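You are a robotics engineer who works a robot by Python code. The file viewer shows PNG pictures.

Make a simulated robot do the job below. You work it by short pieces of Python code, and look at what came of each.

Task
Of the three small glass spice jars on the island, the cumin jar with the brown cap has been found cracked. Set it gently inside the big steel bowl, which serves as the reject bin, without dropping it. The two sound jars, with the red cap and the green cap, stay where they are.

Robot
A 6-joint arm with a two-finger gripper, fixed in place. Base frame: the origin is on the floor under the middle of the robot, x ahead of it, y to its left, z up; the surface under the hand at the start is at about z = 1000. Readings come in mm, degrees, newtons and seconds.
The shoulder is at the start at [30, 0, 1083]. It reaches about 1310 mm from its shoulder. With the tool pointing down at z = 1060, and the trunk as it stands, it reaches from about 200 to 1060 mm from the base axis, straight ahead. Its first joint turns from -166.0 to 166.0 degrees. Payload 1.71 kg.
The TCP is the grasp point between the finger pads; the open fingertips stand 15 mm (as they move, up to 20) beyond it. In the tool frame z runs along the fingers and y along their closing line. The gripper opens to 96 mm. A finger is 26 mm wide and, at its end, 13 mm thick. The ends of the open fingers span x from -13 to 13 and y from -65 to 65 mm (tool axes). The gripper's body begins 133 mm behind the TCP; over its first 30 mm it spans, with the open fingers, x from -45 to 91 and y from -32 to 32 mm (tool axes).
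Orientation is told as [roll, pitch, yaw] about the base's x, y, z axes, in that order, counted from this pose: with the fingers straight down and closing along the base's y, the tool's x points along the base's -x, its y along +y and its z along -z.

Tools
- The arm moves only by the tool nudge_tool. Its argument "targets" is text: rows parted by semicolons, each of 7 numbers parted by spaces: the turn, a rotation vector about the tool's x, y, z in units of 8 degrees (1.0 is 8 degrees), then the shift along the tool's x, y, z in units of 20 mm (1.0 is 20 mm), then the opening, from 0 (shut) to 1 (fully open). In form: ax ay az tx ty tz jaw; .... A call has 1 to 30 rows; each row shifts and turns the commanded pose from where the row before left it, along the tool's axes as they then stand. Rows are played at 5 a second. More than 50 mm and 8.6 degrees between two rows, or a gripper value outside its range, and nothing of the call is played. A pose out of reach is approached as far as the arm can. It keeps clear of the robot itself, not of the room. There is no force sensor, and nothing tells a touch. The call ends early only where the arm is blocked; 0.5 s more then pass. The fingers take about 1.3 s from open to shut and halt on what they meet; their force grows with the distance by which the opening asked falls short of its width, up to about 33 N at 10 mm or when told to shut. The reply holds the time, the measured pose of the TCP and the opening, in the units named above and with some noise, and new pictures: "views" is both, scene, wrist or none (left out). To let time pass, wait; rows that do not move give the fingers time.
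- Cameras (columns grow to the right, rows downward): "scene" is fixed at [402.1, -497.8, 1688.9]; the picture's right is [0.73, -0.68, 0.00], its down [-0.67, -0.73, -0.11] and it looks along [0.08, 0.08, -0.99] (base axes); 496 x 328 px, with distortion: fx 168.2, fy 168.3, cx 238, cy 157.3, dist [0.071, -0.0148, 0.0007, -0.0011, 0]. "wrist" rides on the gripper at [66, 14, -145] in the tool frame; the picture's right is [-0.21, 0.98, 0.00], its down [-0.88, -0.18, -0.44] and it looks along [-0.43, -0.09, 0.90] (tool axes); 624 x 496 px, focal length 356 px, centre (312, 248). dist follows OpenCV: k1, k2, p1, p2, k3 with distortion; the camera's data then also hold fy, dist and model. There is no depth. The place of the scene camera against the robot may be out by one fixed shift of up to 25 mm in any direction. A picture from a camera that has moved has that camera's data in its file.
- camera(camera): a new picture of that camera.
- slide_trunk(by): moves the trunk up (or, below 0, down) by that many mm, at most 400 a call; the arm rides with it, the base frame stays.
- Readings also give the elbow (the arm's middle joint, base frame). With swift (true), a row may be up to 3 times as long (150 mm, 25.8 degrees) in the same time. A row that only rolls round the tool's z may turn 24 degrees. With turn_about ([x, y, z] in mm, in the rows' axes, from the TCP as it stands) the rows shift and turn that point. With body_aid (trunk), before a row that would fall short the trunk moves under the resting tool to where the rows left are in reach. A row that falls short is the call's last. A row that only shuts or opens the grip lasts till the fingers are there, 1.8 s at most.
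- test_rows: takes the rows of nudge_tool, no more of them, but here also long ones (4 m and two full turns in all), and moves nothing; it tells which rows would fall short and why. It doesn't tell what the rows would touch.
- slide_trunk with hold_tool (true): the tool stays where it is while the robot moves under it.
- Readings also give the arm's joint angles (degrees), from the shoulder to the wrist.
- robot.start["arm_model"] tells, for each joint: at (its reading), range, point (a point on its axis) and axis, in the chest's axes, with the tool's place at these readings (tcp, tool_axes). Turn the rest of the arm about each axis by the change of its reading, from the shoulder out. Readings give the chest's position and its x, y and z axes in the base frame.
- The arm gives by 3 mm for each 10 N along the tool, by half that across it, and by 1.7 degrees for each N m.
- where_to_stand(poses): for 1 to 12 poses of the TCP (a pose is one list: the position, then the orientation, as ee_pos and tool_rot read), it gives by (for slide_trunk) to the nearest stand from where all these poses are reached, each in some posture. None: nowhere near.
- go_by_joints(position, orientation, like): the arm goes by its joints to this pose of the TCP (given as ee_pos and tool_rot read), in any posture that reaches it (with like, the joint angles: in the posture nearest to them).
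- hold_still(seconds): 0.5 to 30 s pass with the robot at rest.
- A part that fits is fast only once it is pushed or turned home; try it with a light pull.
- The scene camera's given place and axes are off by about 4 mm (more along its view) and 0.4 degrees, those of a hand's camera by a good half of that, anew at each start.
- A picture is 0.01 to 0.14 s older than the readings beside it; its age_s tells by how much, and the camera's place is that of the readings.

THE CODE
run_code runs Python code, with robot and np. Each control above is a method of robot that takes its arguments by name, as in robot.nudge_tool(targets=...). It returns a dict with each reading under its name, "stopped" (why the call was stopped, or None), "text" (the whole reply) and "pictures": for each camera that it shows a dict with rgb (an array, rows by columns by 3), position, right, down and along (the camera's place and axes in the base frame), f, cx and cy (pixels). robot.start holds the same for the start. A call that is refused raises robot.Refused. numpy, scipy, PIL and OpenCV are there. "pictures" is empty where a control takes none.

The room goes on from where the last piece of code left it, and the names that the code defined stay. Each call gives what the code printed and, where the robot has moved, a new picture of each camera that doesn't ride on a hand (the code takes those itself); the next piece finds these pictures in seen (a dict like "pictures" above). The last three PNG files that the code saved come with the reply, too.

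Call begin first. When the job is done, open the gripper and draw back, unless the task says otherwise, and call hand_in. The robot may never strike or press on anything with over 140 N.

Request:
begin()

```text
The code runs in /workdir/runs/start0.
time: 0.0
ee_pos: [315.5, -423.9, 1416.8]
tool_rot: [-0.1, 0.0, 0.0]
width: 96.2
joint angles: [58.5, -6.3, 0.0, 78.3, 0.7, 89.5, -58.5]
elbow: [2.8, 46.7, 1578.5]
trunk travel left (down, up): [-250.0, 140.0]
chest position: [16.1, 0.6, 1082.4]
chest axes: [[0.9999, 0.0003, -0.0155], [-0.0003, 1.0, 0.0], [0.0155, 0.0, 0.9999]]
at 0 s; pictures: scene
```

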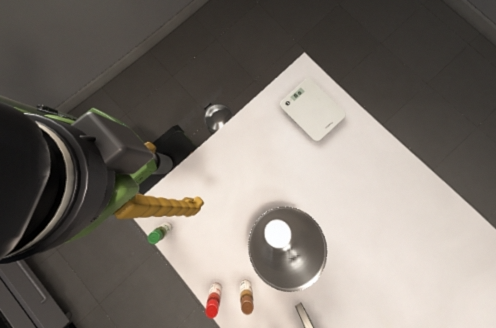

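```python
from PIL import Image
import cv2
def show(d, k=''):
    if isinstance(d, dict):
        for kk,v in d.items():
            if kk=='rgb': print(k+kk, v.shape)
            elif isinstance(v,dict): show(v,k+kk+'.')
            else: print(k+kk, v)
show(robot.start)
s=robot.camera(camera='scene'); w=robot.camera(camera='wrist')
show(w)
def save(p,name,scale=2,crop=None):
    im=Image.fromarray(np.asarray(p['rgb']).astype(np.uint8))
    if crop: im=im.crop(crop)
    im=im.resize((int(im.width*scale),int(im.height*scale)),Image.BICUBIC); im.save(name)
save(s['pictures']['scene'],'s.png',3); save(w['pictures']['wrist'],'w.png',2)
```

```text
stopped None
text time: 0.0
ee_pos: [315.5, -423.9, 1416.8]
tool_rot: [-0.1, 0.0, 0.0]
width: 96.2
joint angles: [58.5, -6.3, 0.0, 78.3, 0.7, 89.5, -58.5]
elbow: [2.8, 46.7, 1578.5]
trunk travel left (down, up): [-250.0, 140.0]
chest position: [16.1, 0.6, 1082.4]
chest axes: [[0.9999, 0.0003, -0.0155], [-0.0003, 1.0, 0.0], [0.0155, 0.0, 0.9999]]
time 0.0
ee_pos [315.5, -423.9, 1416.8]
tool_rot [-0.1, 0.0, 0.0]
width 96.2
joint angles [58.5, -6.3, 0.0, 78.3, 0.7, 89.5, -58.5]
elbow [2.8, 46.7, 1578.5]
trunk travel left (down, up) [-250.0, 140.0]
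chest position [16.1, 0.6, 1082.4]
chest axes [[0.9999, 0.0003, -0.0155], [-0.0003, 1.0, 0.0], [0.0155, 0.0, 0.9999]]
pictures.scene.position [ 402.1 -497.8 1688.9]
pictures.scene.right [ 0.7347 -0.6784  0.    ]
pictures.scene.down [-0.674  -0.7298 -0.1144]
pictures.scene.along [ 0.0776  0.084  -0.9934]
pictures.scene.f 168.2
pictures.scene.cx 238.0
pictures.scene.cy 157.3
pictures.scene.fy 168.3
pictures.scene.dist [ 0.071  -0.0148  0.0007 -0.0011  0.    ]
pictures.scene.model radial
pictures.scene.age_s 0.12
pictures.scene.rgb (328, 496, 3)
pictures.wrist.position [ 249.7 -409.7 1561.1]
pictures.wrist.right [ 0.2066  0.9785 -0.0024]
pictures.wrist.down [ 0.8755 -0.1838  0.4469]
pictures.wrist.along [ 0.4368 -0.0944 -0.8946]
pictures.wrist.f 355.7
pictures.wrist.cx 312.0
pictures.wrist.cy 248.0
pictures.wrist.age_s 0.133
pictures.wrist.rgb (496, 624, 3)
arm_model.at [58.47, -6.25, 0.0, 78.27, 0.66, 89.47, -58.48]
arm_model.range [[-164.0, 164.0], [-52.0, 84.0], [0.0, 0.0], [28.0, 167.0], [-164.0, 164.0], [-115.0, 115.0], [-172.0, 172.0]]
arm_model.point [[15.9, 0.0, -177.4], [13.2, 0.0, 0.6], [2.3, 13.9, 149.3], [-23.0, 46.4, 496.4], [211.5, -338.2, 593.7], [263.8, -423.4, 594.5], [265.8, -423.5, 529.5]]
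arm_model.axis [[0.0155, 0.0, -0.9999], [0.0, 0.0, 0.0], [0.0, 0.0, 0.0], [0.0, 0.0, 0.0], [0.523, -0.8523, 0.0081], [0.852, 0.523, 0.0248], [0.0303, -0.0019, -0.9995]]
arm_model.slides [False, False, False, False, False, False, False]
arm_model.tcp [271.4, -423.9, 342.6]
arm_model.tool_axes [[-0.9995, -0.0003, -0.0303], [-0.0002, 1.0, -0.0019], [0.0303, -0.0019, -0.9995]]
stopped None
text taken
taken 
pictures.wrist.position [ 249.7 -409.7 1561.1]
pictures.wrist.right [ 0.2066  0.9785 -0.0024]
pictures.wrist.down [ 0.8755 -0.1838  0.4469]
pictures.wrist.along [ 0.4368 -0.0944 -0.8946]
pictures.wrist.f 355.7
pictures.wrist.cx 312.0
pictures.wrist.cy 248.0
pictures.wrist.age_s 0.133
pictures.wrist.rgb (496, 624, 3)
at 0 s; pictures: s.png, w.png
```

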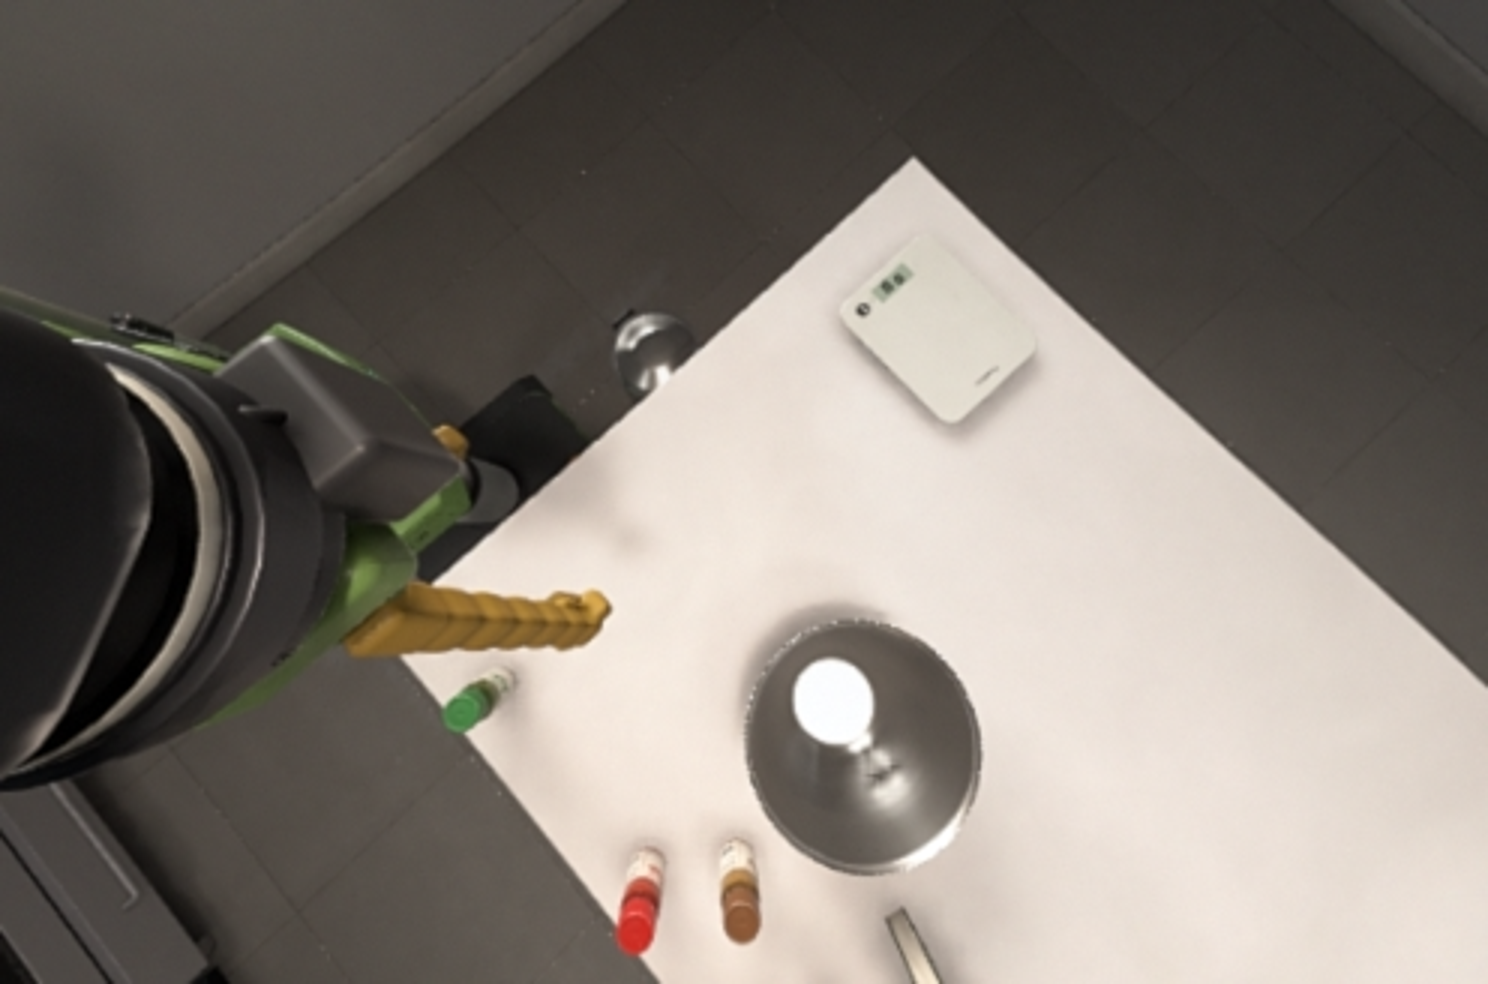

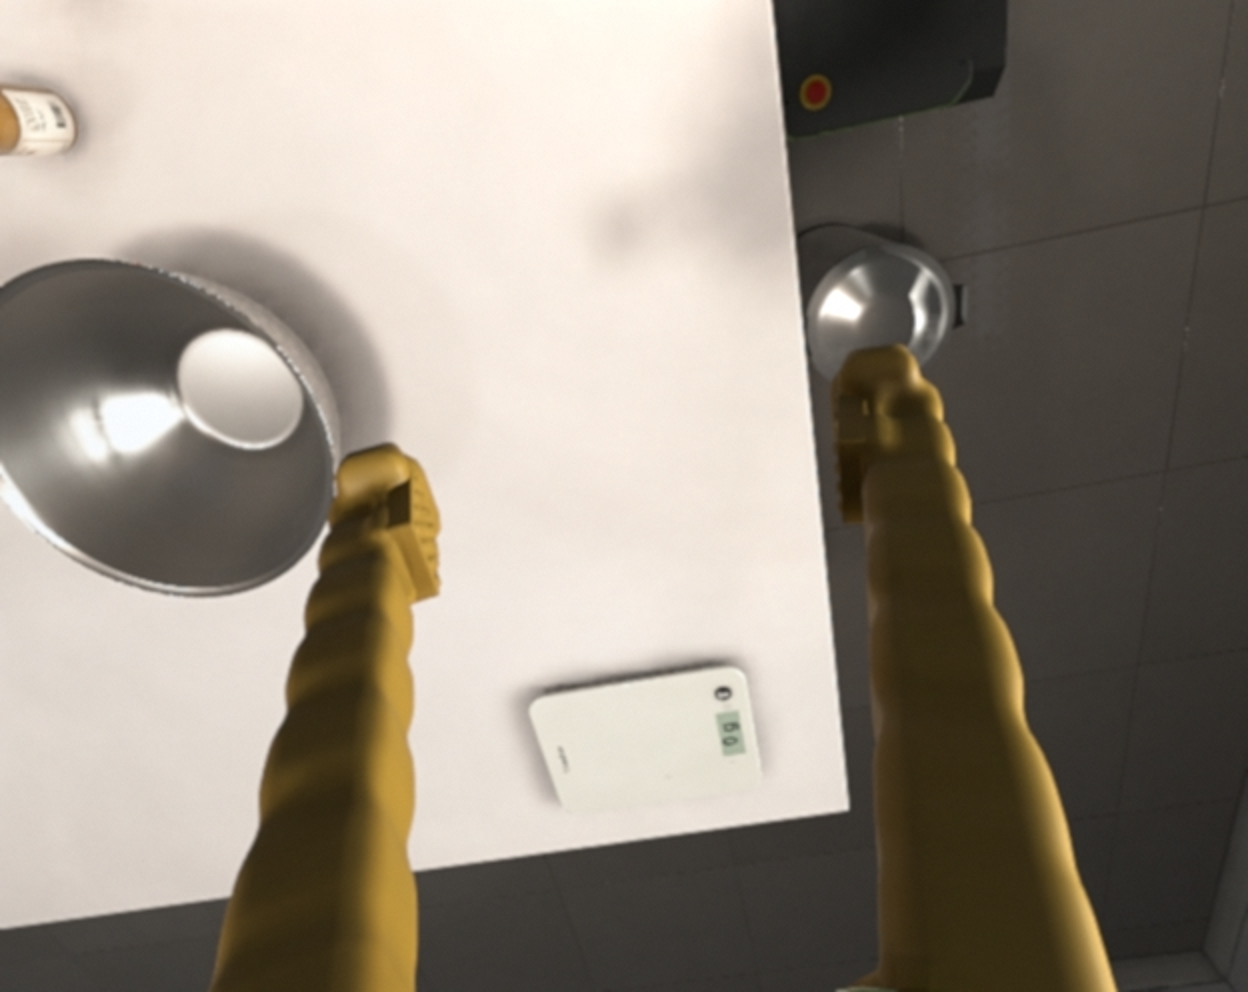

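```python
from scipy.spatial.transform import Rotation as Rot
def ray(p,u,v):
    if 'dist' in p and p['dist'] is not None:
        K=np.array([[p['f'],0,p['cx']],[0,p.get('fy',p['f']),p['cy']],[0,0,1.]])
        x,y=cv2.undistortPoints(np.array([[[u,v]]],float),K,np.array(p['dist'],float))[0,0]
    else:
        x=(u-p['cx'])/p['f']; y=(v-p['cy'])/p['f']
    d=np.array(p['right'])*x+np.array(p['down'])*y+np.array(p['along'])
    return np.array(p['position'],float), d/np.linalg.norm(d)
def onz(p,u,v,z):
    o,d=ray(p,u,v); return o+d*(z-o[2])/d[2]
def proj(p,X):
    X=np.atleast_2d(np.array(X,float))-np.array(p['position'])
    c=np.stack([X@np.array(p['right']),X@np.array(p['down']),X@np.array(p['along'])],1)
    K=np.array([[p['f'],0,p['cx']],[0,p.get('fy',p['f']),p['cy']],[0,0,1.]])
    dist=np.array(p['dist'],float) if p.get('dist') is not None else np.zeros(5)
    return cv2.projectPoints(c,np.zeros(3),np.zeros(3),K,dist)[0][:,0]
def tri(obs):
    A=np.zeros((3,3));b=np.zeros(3)
    for p,u,v in obs:
        o,d=ray(p,u,v); M=np.eye(3)-np.outer(d,d); A+=M;b+=M@o
    X=np.linalg.solve(A,b)
    return X,[np.round(proj(p,X)[0]-[u,v],1) for p,u,v in obs]
S0=s['pictures']['scene'];W0=w['pictures']['wrist']
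np.set_printoptions(precision=1,suppress=True)
print('corner',tri([(S0,913/3,157/3),(W0,849/2,809/2)]))
print('bowl bottom',tri([(S0,833/3,701/3),(W0,240/2,389/2)]))
for n,(u,v) in dict(brown=(737,855),red=(648,863),green=(500,682),bowl=(833,701),corner=(913,157),c2=(385,635),thing=(895,912)).items():
    print(n,onz(S0,u/3,v/3,1000))
for n,(u,v) in dict(brown=(742,922),red=(635,935),green=(461,715)).items():
    print(n,[onz(S0,u/3,v/3,z) for z in (1080,1100,1120)])
print(onz(W0,25,61,1000))
```

```text
corner (array([ 989.6, -295.9,  979.7]), [array([0.2, 0.5]), array([1. , 0.3])])
bowl bottom (array([ 366.5, -767.8,  982.5]), [array([0. , 0.1]), array([0.2, 0.1])])
brown [ 156.8 -805.5 1000. ]
red [  71.5 -737.7 1000. ]
green [  70.6 -452.5 1000. ]
bowl [ 367.5 -760.9 1000. ]
corner [ 973.9 -299.6 1000. ]
c2 [   3.1 -307.8 1000. ]
thing [ 256.2 -975.8 1000. ]
brown [array([ 146.8, -818.6, 1080. ]), array([ 155.2, -808.1, 1100. ]), array([ 163.5, -797.5, 1120. ])]
red [array([  56.3, -750.3, 1080. ]), array([  67.7, -742. , 1100. ]), array([  79. , -733.7, 1120. ])]
green [array([  56.6, -455.3, 1080. ]), array([  68. , -456.7, 1100. ]), array([  79.3, -458.1, 1120. ])]
[ 155.1 -801.5 1000. ]
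at 0 s; pictures: none, as the robot has not moved
```

```python
R0=np.diag([-1.,1,-1])
def Rof(rpy): return Rot.from_euler('xyz',rpy,degrees=True).as_matrix()@R0
state={'r':robot.start,'jaw':1.0}
def rows_to(pos,rpy,jaw=None,step=25,astep=5,frm=None):
    r=state['r']
    p0,Ra=(np.array(r['ee_pos'],float),Rof(r['tool_rot'])) if frm is None else (np.array(frm[0],float),Rof(frm[1]))
    Rb=Rof(rpy); p1=np.array(pos,float)
    rv=Rot.from_matrix(Ra.T@Rb).as_rotvec(degrees=True)
    n=int(max(1,np.ceil(np.linalg.norm(p1-p0)/step),np.ceil(np.linalg.norm(rv)/astep)))
    j=state['jaw'] if jaw is None else jaw
    rows=[];R=Ra
    for i in range(n):
        t=R.T@((p1-p0)/n)
        rows.append(list(rv/n/8)+list(t/20)+[j])
        R=R@Rot.from_rotvec(rv/n,degrees=True).as_matrix()
    return rows
def txt(rows): return '; '.join(' '.join('%.4f'%x for x in r) for r in rows)
def rep(r): print('t',r['time'],'pos',r['ee_pos'],'rot',r['tool_rot'],'w',r['width'],'stopped',r['stopped'],'q',r['joint angles'],'elbow',r['elbow'])
def play(rows,views='none'):
    for i in range(0,len(rows),30):
        r=robot.nudge_tool(targets=txt(rows[i:i+30]),views=views) if views!='none' else robot.nudge_tool(targets=txt(rows[i:i+30]))
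        state['r']=r; state['jaw']=rows[min(i+29,len(rows)-1)][6]
        if r['stopped']: print(r['text']); break
    rep(r); return r
def move(pos,rpy,jaw=None,step=25,astep=5): return play(rows_to(pos,rpy,jaw,step,astep))
def wrist(name=None,scale=2):
    p=robot.camera(camera='wrist')['pictures']['wrist']
    if name: save(p,name,scale)
    return p
rows=rows_to([130,-770,1330],[0,0,0])
print(robot.test_rows(targets=txt(rows))['text'])
```

```text
every row is in reach
at 0 s; pictures: scene
```

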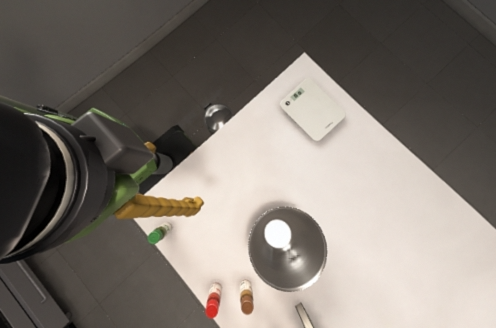

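```python
r=play(rows)
W1=wrist('w.png')
```

```text
t 4.5 pos [130.4, -769.1, 1331.2] rot [-0.1, 0.1, 0.0] w 96.2 stopped None q [84.4, 25.4, 0.0, 83.5, 0.8, 89.8, -84.4] elbow [51.0, -211.0, 1531.5]
at 5 s; pictures: scene, w.png
```

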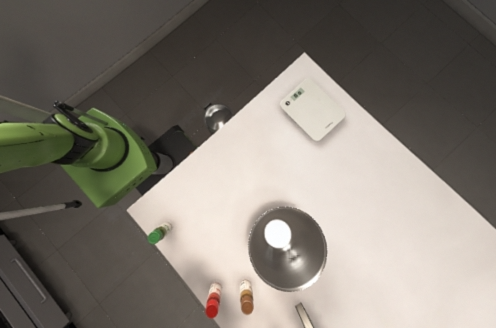

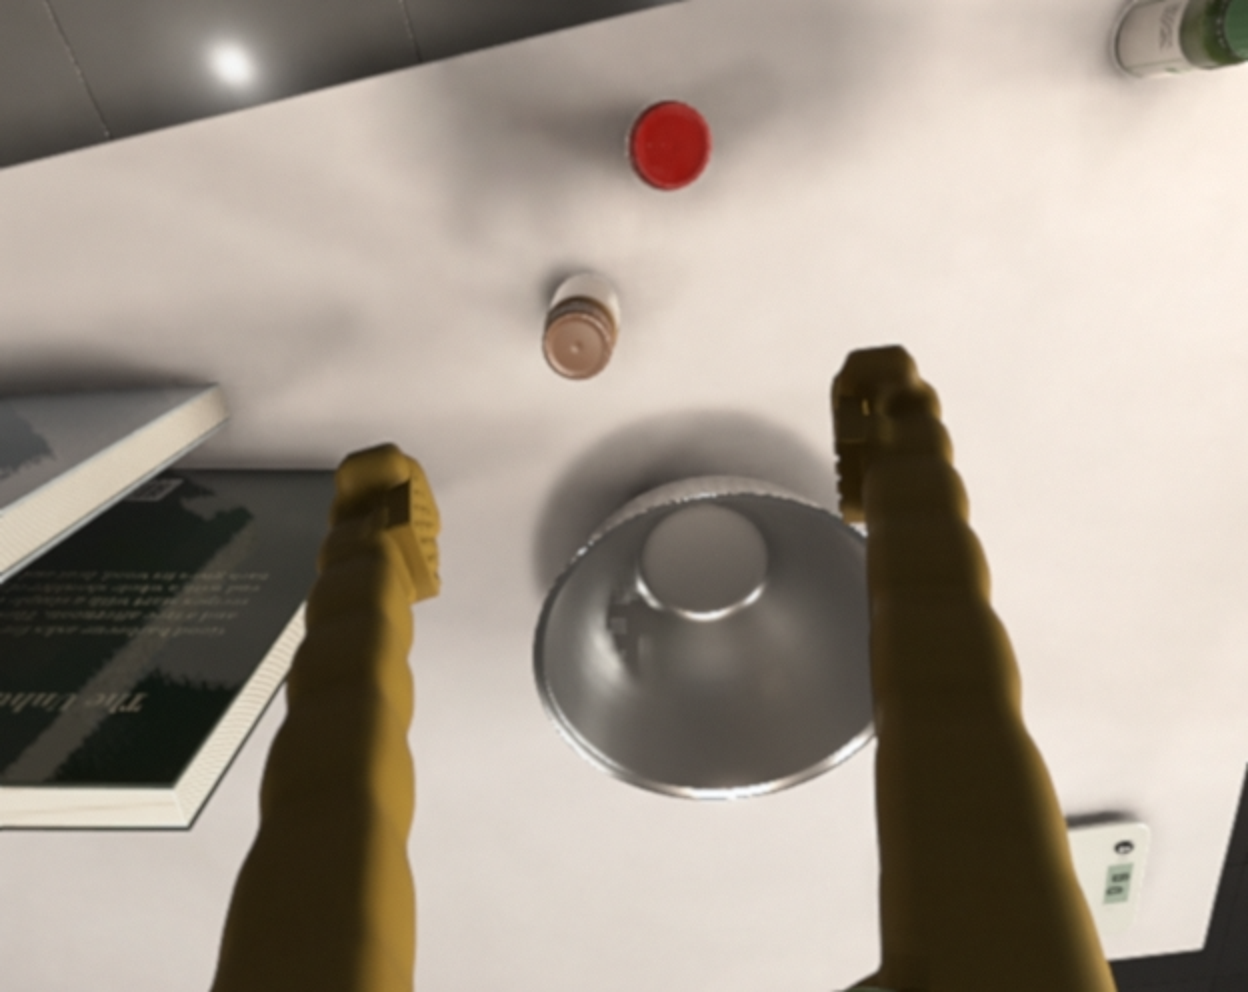

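```python
move([10,-790,1250],[0,0,0]); W2=wrist('w2.png')
move([170,-680,1270],[0,0,0]); W3=wrist('w3.png')
move([330,-770,1300],[0,0,0]); W4=wrist('w4.png')
```

```text
t 6.2 pos [9.0, -791.2, 1248.4] rot [-0.1, 0.0, 0.0] w 96.2 stopped None q [93.2, 27.5, 0.0, 93.1, 0.9, 89.9, -93.3] elbow [15.8, -229.7, 1527.6]
t 8.8 pos [168.0, -680.3, 1269.5] rot [0.2, -0.1, 0.0] w 96.2 stopped None q [80.6, 15.3, 0.0, 94.9, 1.1, 90.0, -80.6] elbow [51.4, -131.0, 1563.5]
t 10.8 pos [333.3, -769.2, 1301.1] rot [0.3, 0.0, 0.0] w 96.2 stopped None q [70.1, 31.5, 0.0, 83.9, 1.0, 90.0, -70.2] elbow [121.1, -242.6, 1509.9]
at 11 s; pictures: scene, w2.png, w3.png, w4.png
```

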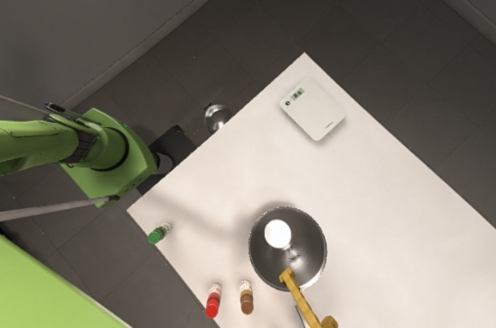

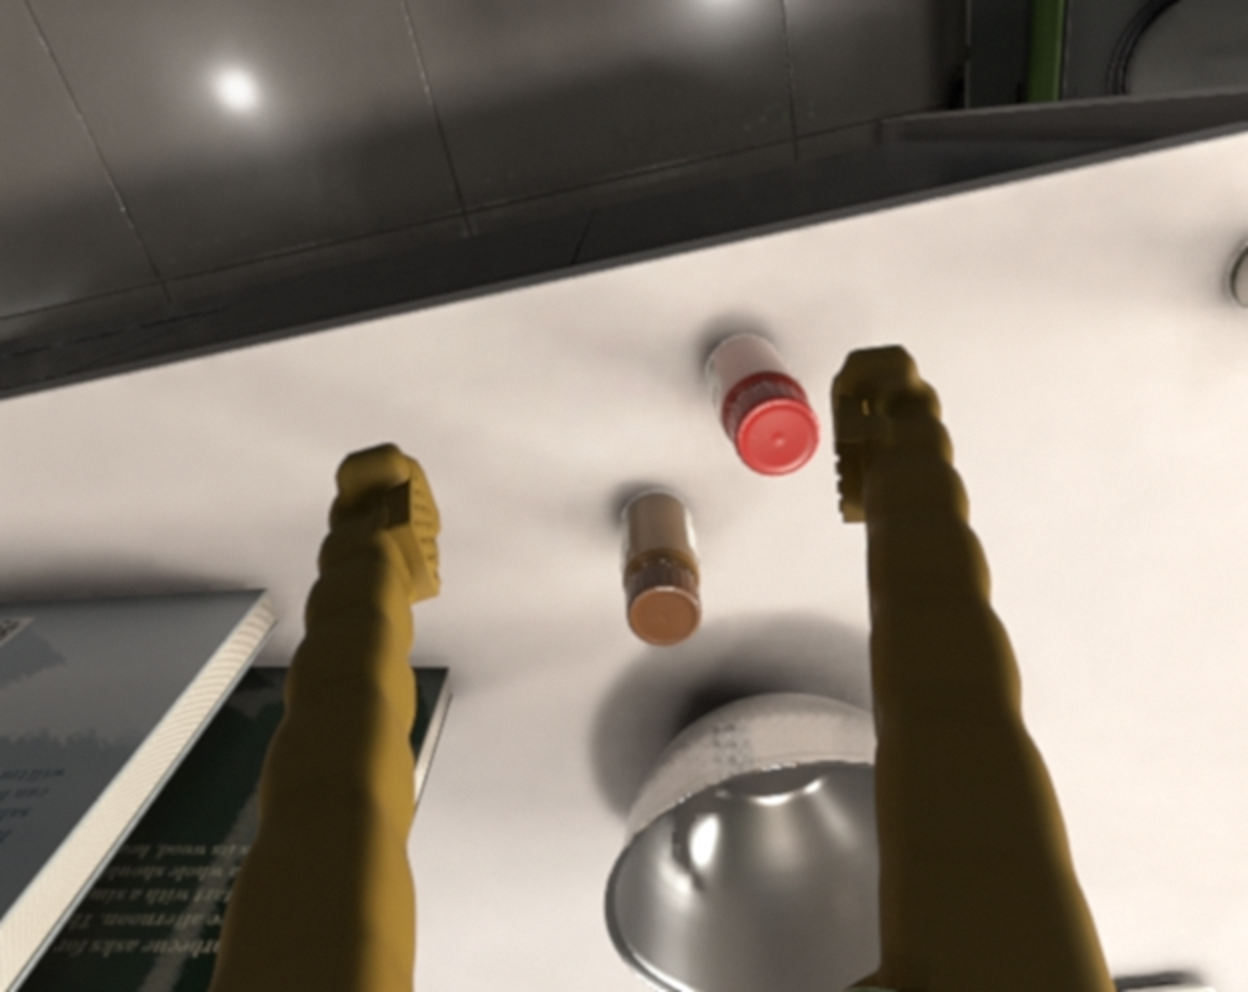

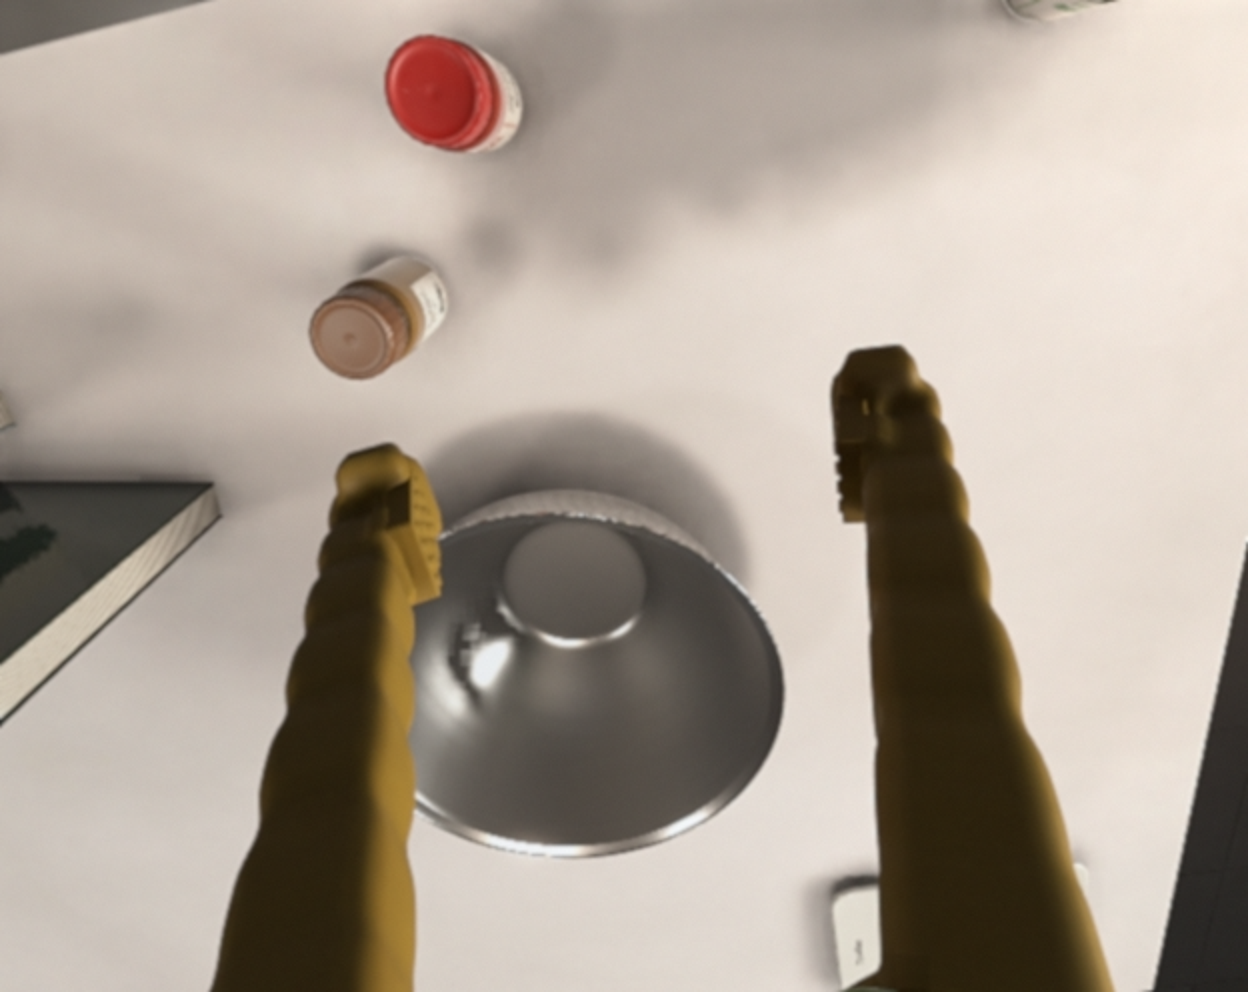

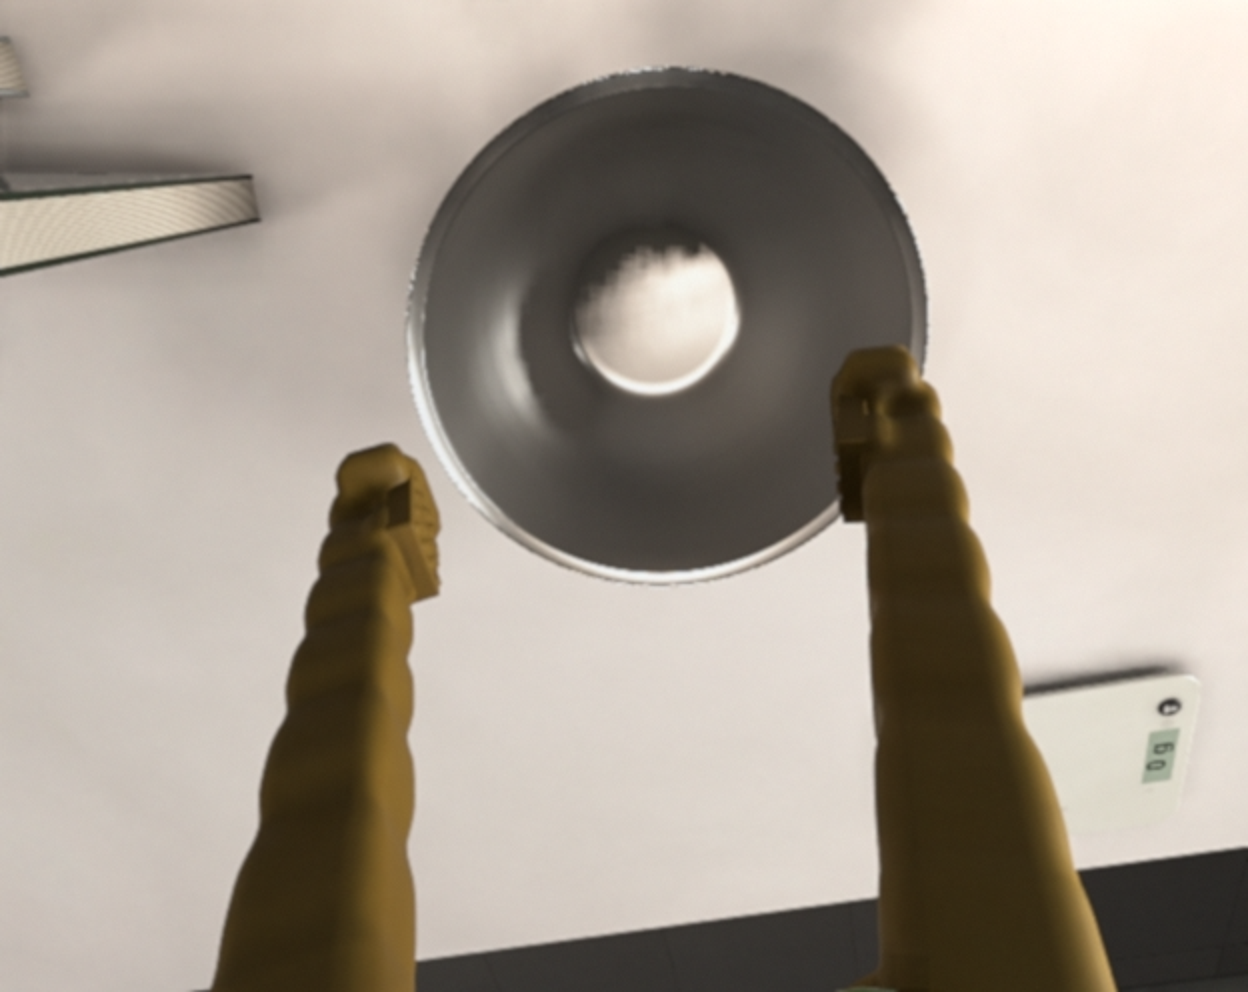

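```python
from scipy.optimize import least_squares
h=lambda p,U,V:(p,U/2,V/2)
cap=tri([h(W1,576,348),h(W2,664,615),h(W3,350,338)]);print('brown cap',cap)
print('red cap',tri([h(W1,668,145),h(W2,779,440),h(W3,432,92)]))
print('book corner',tri([h(W2,447,669),h(W3,213,484),h(W4,251,176)]))
print('book corner low',tri([h(W2,451,692),h(W3,219,516),h(W4,259,220)]))
print('table corner',tri([h(W0,849,809),h(W1,1203,948)]))
def fitc(obs,x0):
    def f(x):
        return [np.linalg.norm(onz(p,u,v,x[2])[:2]-x[:2])-x[3] for p,u,v in obs]
    r=least_squares(f,x0); return r.x,np.round(r.fun,1)
rim=[h(W4,407,330),h(W4,660,67),h(W4,928,310),h(W4,660,586),h(W4,480,518),h(W4,500,130),h(W4,830,128),
     h(W1,534,650),h(W1,725,799),h(W1,600,768),h(W3,784,690),h(W3,570,857),h(W3,700,824),h(W2,605,900),h(W0,190,596),h(W0,90,259),h(W0,339,470)]
print('rim',fitc(rim,[366,-768,1100,130]))
fl=[h(W4,572,315),h(W4,740,310),h(W4,655,395),h(W4,655,226),h(W3,502,580),h(W3,647,582),h(W3,572,645),h(W1,640,565),h(W1,768,562),h(W1,705,617),h(W1,703,503),h(W0,178,380),h(W0,302,398),h(W0,252,448),h(W0,228,329)]
print('floor',fitc(fl,[366,-768,985,55]))
capo=[h(W1,543,345),h(W1,610,350),h(W1,577,379),h(W2,627,615),h(W2,701,615),h(W2,664,645),h(W2,664,586),h(W3,310,335),h(W3,358,379),h(W3,394,345),h(W3,345,297)]
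print('cap',fitc(capo,[150,-812,1090,20]))
save(W2,'a.png',8,(290,225,375,335)); save(W3,'b.png',8,(140,110,240,200)); save(W0,'c.png',10,(0,25,60,95))
```

```text
brown cap (array([ 152.6, -800.3, 1102.2]), [array([0.8, 0. ]), array([-0.5, -0.2]), array([-0.5,  0.2])])
red cap (array([  69. , -734.6, 1104.5]), [array([2. , 1.8]), array([-0.8, -0.9]), array([-1.8, -1.3])])
book corner (array([ 239.5, -963.8, 1002.1]), [array([ 0.7, -0.3]), array([-0.4, -0.1]), array([-0.5,  0.3])])
book corner low (array([ 261.9, -969.7, 1001. ]), [array([-0.2,  0.4]), array([ 0.6, -0.6]), array([-0.4,  0. ])])
table corner (array([ 961.2, -301.2,  999. ]), [array([ 0.2, -0.8]), array([-0.1,  0.8])])
rim (array([ 363.1, -754.4, 1121.8,  120. ]), array([-0.9,  1.5,  0.3, -0.7,  1.2,  1.3, -1.2, -0. , -0.8, -0.3, -1.1,
        0.2,  0.3, -1.2,  1.2, -0.6,  0.8]))
floor (array([ 362.7, -755. , 1002.5,   50.8]), array([-0.7,  2.4,  0.7,  0.6, -0.9, -0.7,  1.2, -0.1, -1.9, -0.9,  3. ,
       -0.7, -1.8,  1.2, -1.4]))
cap (array([ 152.9, -800. , 1102.3,   18. ]), array([ 0.8, -1.2, -1.3,  0.4,  0.4,  0.5, -0.6, -0.6,  0.2,  1.2,  0.2]))
at 11 s; pictures: a.png, b.png, c.png
```

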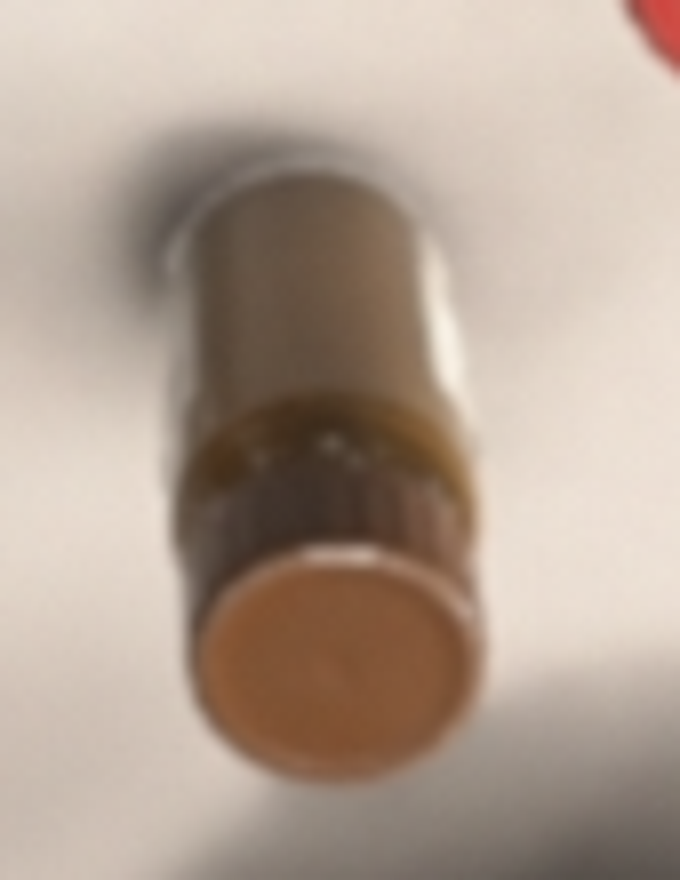

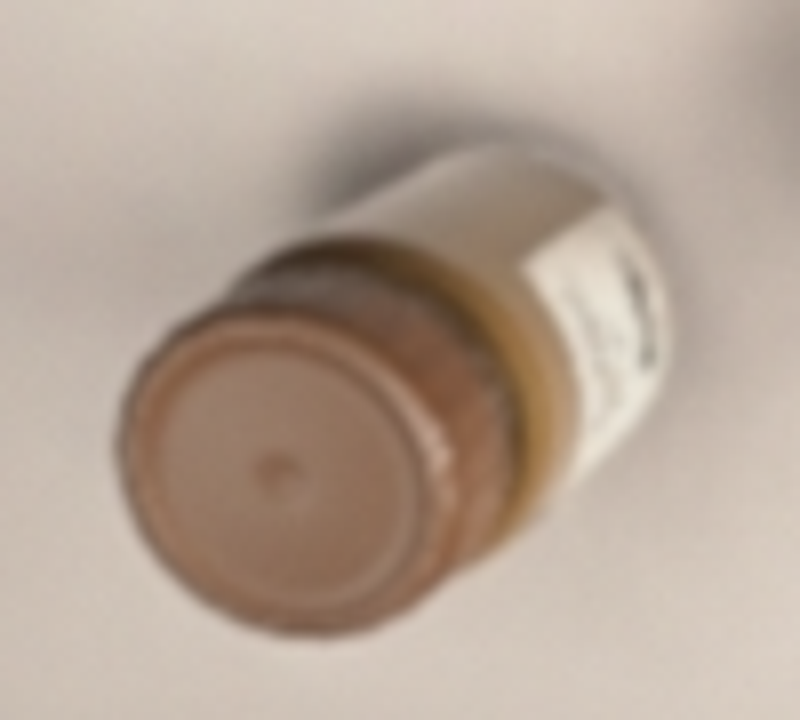

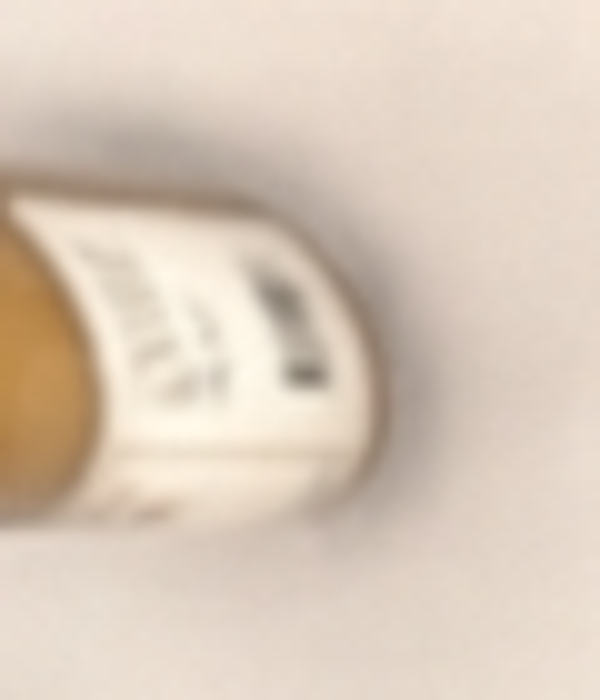

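```python
J=np.array([152.7,-800.2]); B=np.array([363,-754.7])
move([J[0],J[1],1250],[0,0,0])
move([J[0],J[1],1150],[0,0,0],step=15)
r=robot.hold_still(seconds=0.5); state['r']=r; rep(r)
W5=wrist('w.png')
print(proj(W5,[[J[0],J[1],1102.2]])*2)
```

```text
t 12.8 pos [152.4, -802.8, 1249.1] rot [-0.2, 0.0, 0.1] w 96.2 stopped None q [83.0, 29.7, 0.0, 91.5, 0.9, 89.7, -83.0] elbow [61.2, -245.0, 1514.4]
t 14.5 pos [152.4, -798.8, 1151.8] rot [-0.3, 0.1, 0.1] w 96.2 stopped None q [82.8, 30.9, 0.0, 103.4, 0.7, 89.7, -82.9] elbow [63.3, -254.6, 1515.2]
t 15.0 pos [152.4, -798.9, 1152.1] rot [-0.3, 0.0, 0.1] w 96.2 stopped None q [82.8, 30.9, 0.0, 103.3, 0.7, 89.7, -82.9] elbow [63.3, -254.6, 1515.2]
[[619.5 414.9]]
at 15 s; pictures: scene, w.png
```

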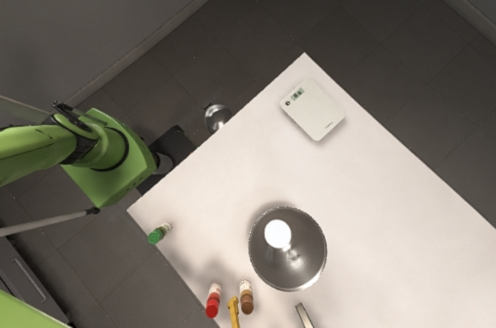

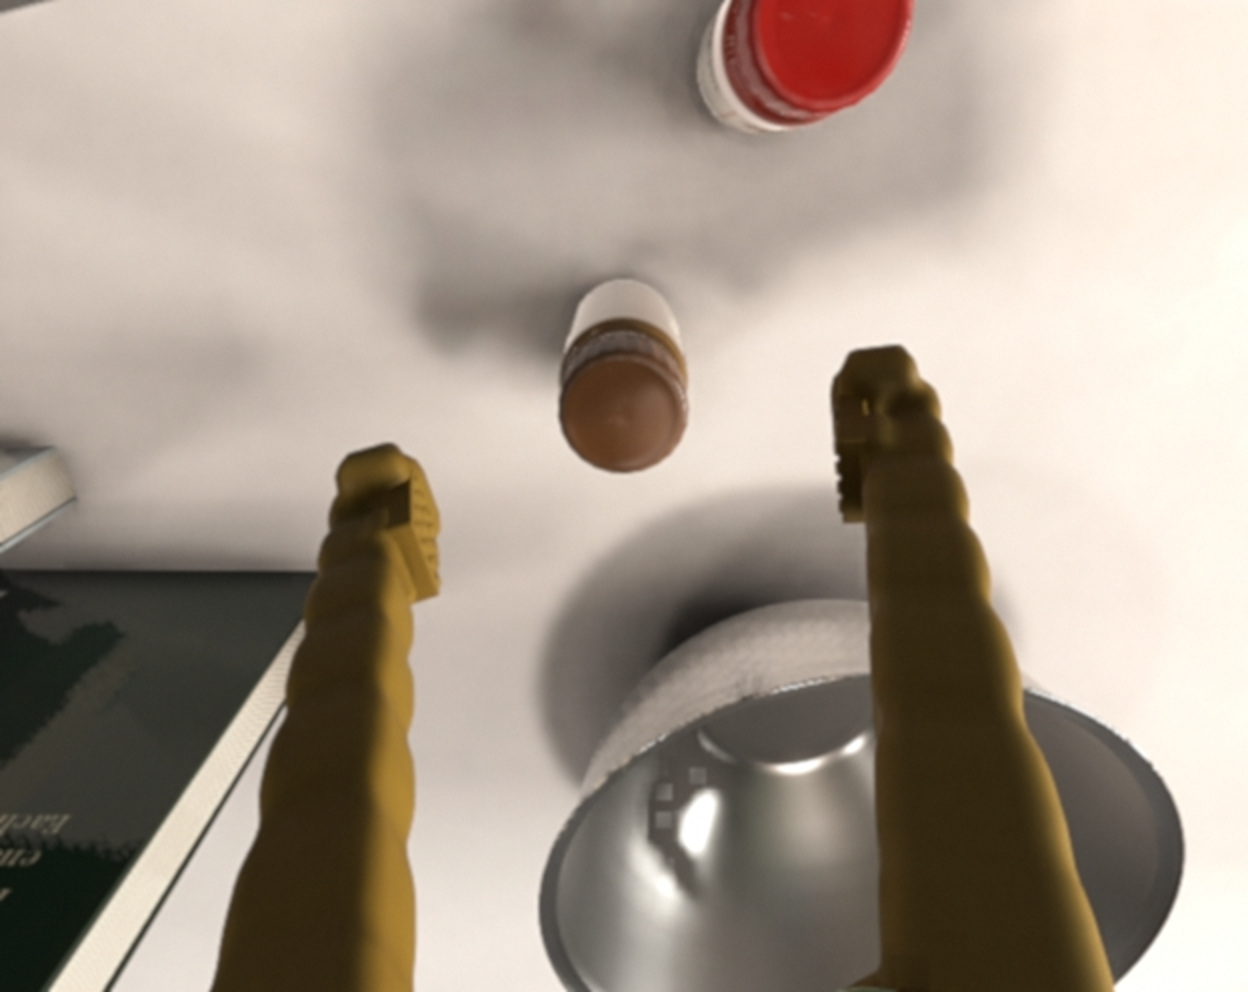

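```python
J=np.array([153.2,-799.2])
move([J[0],J[1],1100],[0,0,0],step=10)
W6=wrist()
def tool2base(P,r=None):
    r=r or state['r']; return np.array(r['ee_pos'])+np.atleast_2d(P)@Rof(r['tool_rot']).T
im=cv2.resize(np.asarray(W6['rgb']).astype(np.uint8),None,fx=3,fy=3,interpolation=cv2.INTER_CUBIC)
for y in (-48,48):
  for x in (-10,10):
    for z in (-15,0,15):
        u,v=proj(W6,tool2base([x,y,z]))[0]*3; cv2.circle(im,(int(u),int(v)),3,(0,255,255) if x>0 else (255,0,255),-1)
u,v=proj(W6,[J[0],J[1],1102.2])[0]*3; cv2.circle(im,(int(u),int(v)),3,(0,255,0),-1)
Image.fromarray(im[350:1100,400:1550]).save('w.png')
```

```text
t 16.7 pos [151.3, -799.5, 1097.6] rot [0.2, -0.1, 0.1] w 96.2 stopped None q [82.9, 32.8, 0.0, 109.0, 1.0, 90.0, -82.9] elbow [64.6, -267.3, 1504.3]
at 17 s; pictures: scene, w.png
```

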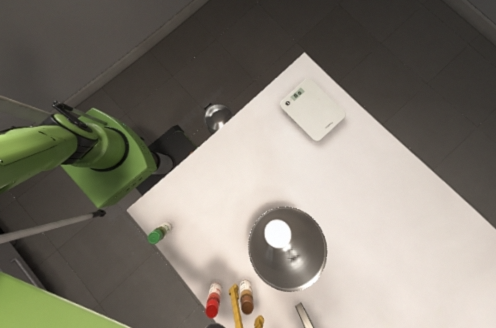

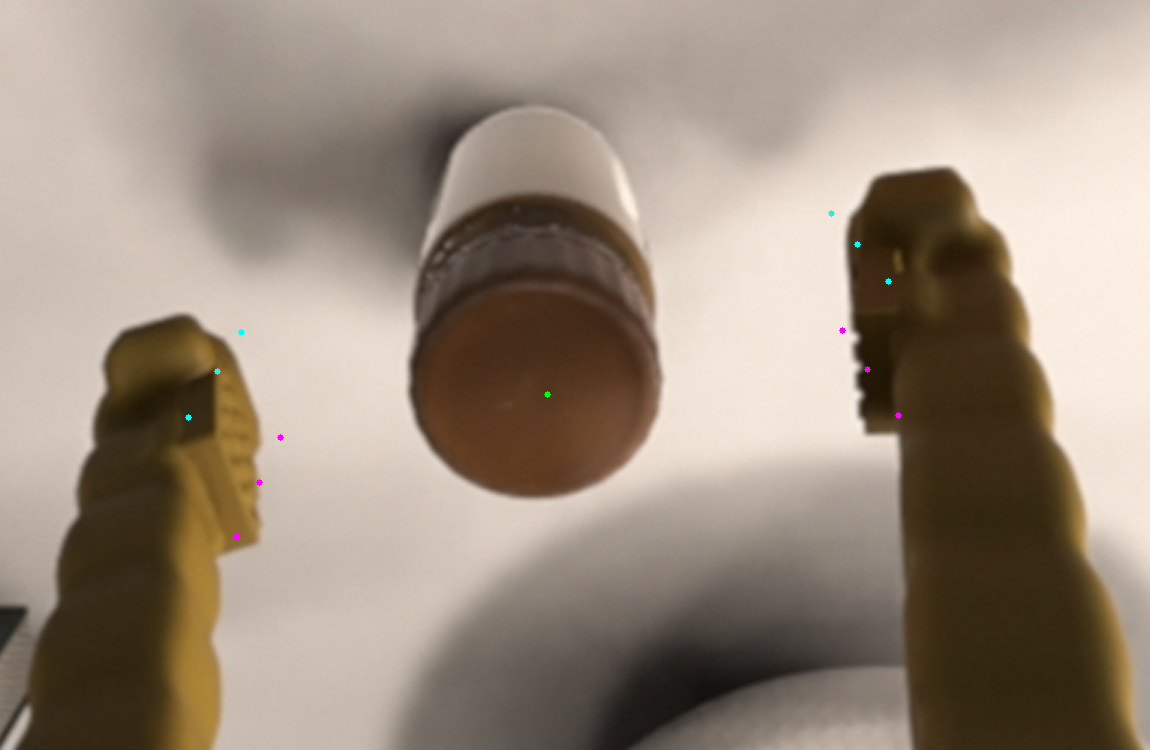

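```python
J=np.array([152.6,-800.2])
move([J[0],J[1],1059],[0,0,0],step=8)
r=play([[0,0,0,0,0,0,60/96]])
W7=wrist('w.png')
```

```text
t 18.2 pos [153.1, -799.4, 1060.7] rot [0.2, -0.1, 0.1] w 96.2 stopped None q [82.8, 34.4, 0.0, 113.0, 1.0, 90.0, -82.8] elbow [66.7, -279.1, 1496.1]
t 19.1 pos [151.7, -797.5, 1060.9] rot [0.2, -0.1, -0.4] w 60.1 stopped None q [82.7, 34.3, 0.0, 113.1, 1.0, 90.0, -82.2] elbow [68.4, -278.1, 1494.7]
at 19 s; pictures: scene, w.png
```

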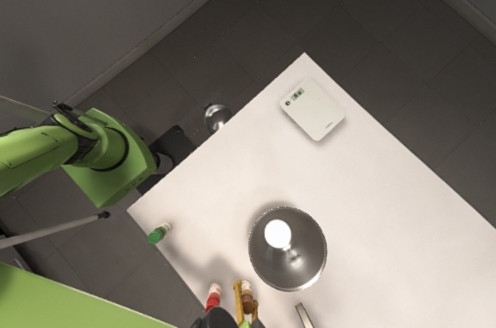

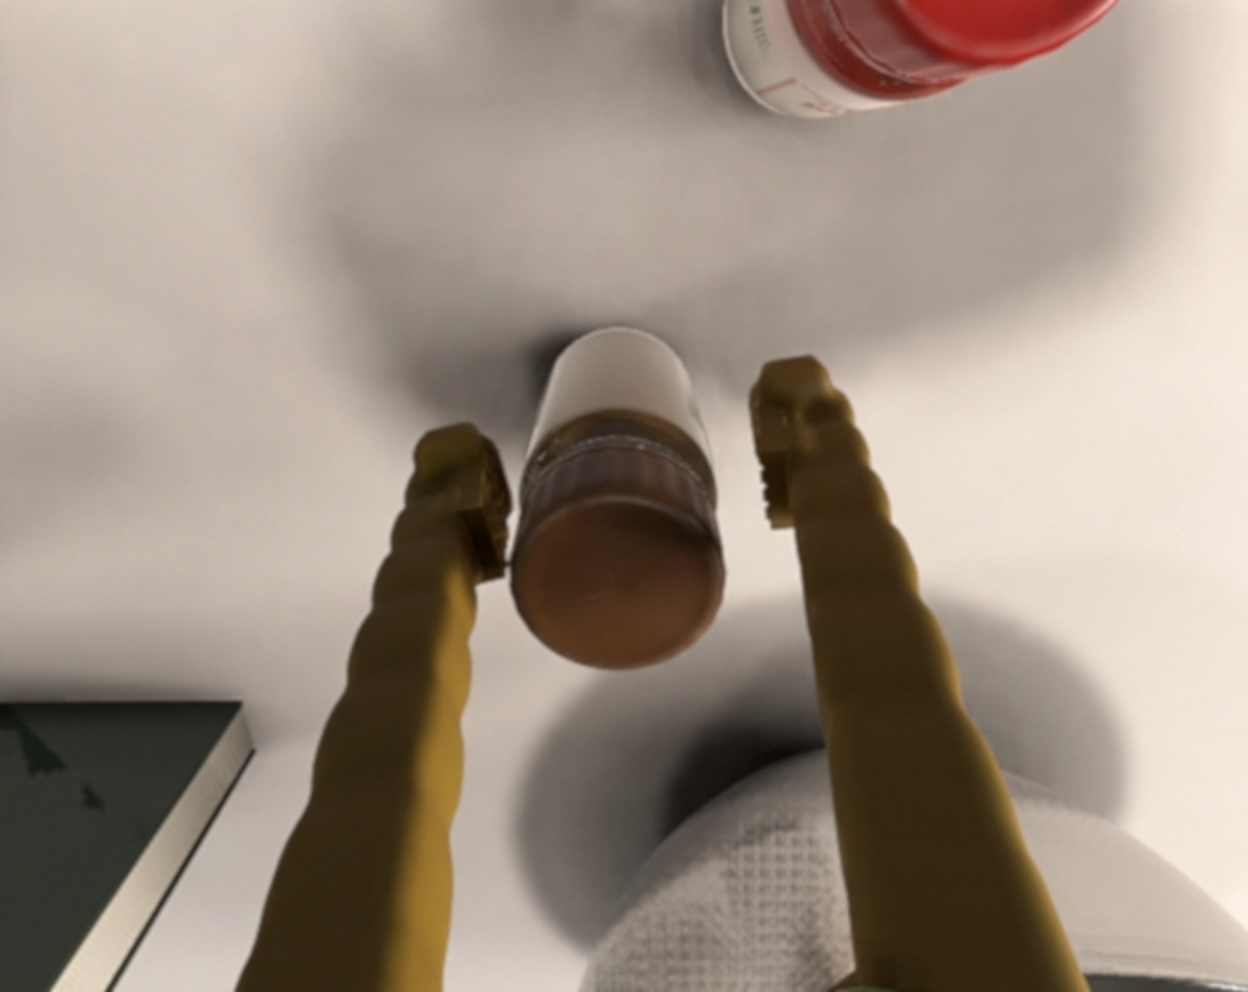

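```python
r=play([[0,0,0,-0.5/20,-2.0/20,1/20,60/96],[0,0,0,0,0,0,60/96]])
r=play([[0,0,0,0,0,0,47/96]])
W8=wrist('w.png')
```

```text
t 19.7 pos [154.4, -801.1, 1058.6] rot [0.2, -0.1, -0.4] w 60.1 stopped None q [82.7, 34.6, 0.0, 112.9, 1.0, 90.0, -82.2] elbow [67.7, -283.9, 1491.4]
t 20.5 pos [151.8, -801.9, 1060.1] rot [0.2, 0.0, -0.4] w 47.1 stopped None q [82.7, 34.7, 0.0, 112.9, 0.9, 90.0, -82.2] elbow [66.8, -281.8, 1491.2]
at 21 s; pictures: scene, w.png
```

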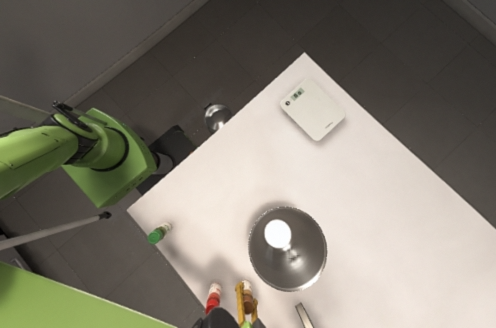

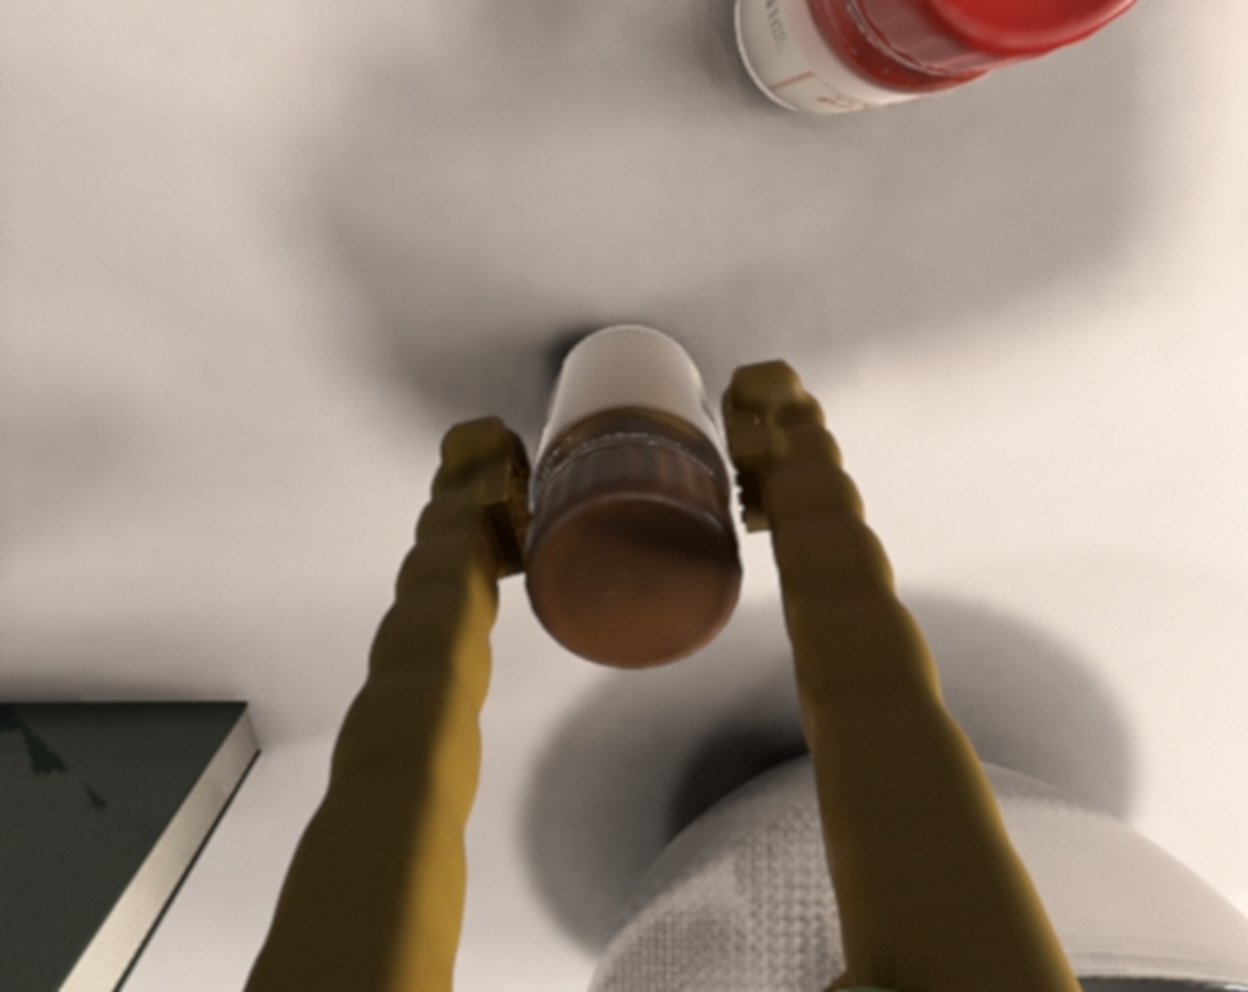

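```python
r=play([[0,0,0,0,0,0,35/96]])
def avg(n=6):
    P=[];Q=[];Wd=[]
    for i in range(n):
        r=robot.hold_still(seconds=0.5); P.append(r['ee_pos']);Q.append(r['tool_rot']);Wd.append(r['width'])
    r=dict(r); r['ee_pos']=list(np.mean(P,0)); r['tool_rot']=list(np.mean(Q,0)); state['r']=r
    print('avg',np.mean(P,0),'sd',np.std(P,0),np.round(np.mean(Q,0),2),Wd); return np.mean(P,0)
G=avg()
W9=wrist('w.png')
```

```text
t 21.3 pos [151.6, -801.8, 1059.7] rot [0.2, 0.0, -0.4] w 43.3 stopped None q [82.7, 34.7, 0.0, 113.0, 0.9, 90.0, -82.2] elbow [66.8, -281.8, 1491.2]
avg [ 151.6 -801.9 1059.7] sd [0. 0. 0.] [ 0.2  0.  -0.4] [43.3, 43.3, 43.3, 43.3, 43.3, 43.3]
at 24 s; pictures: scene, w.png
```

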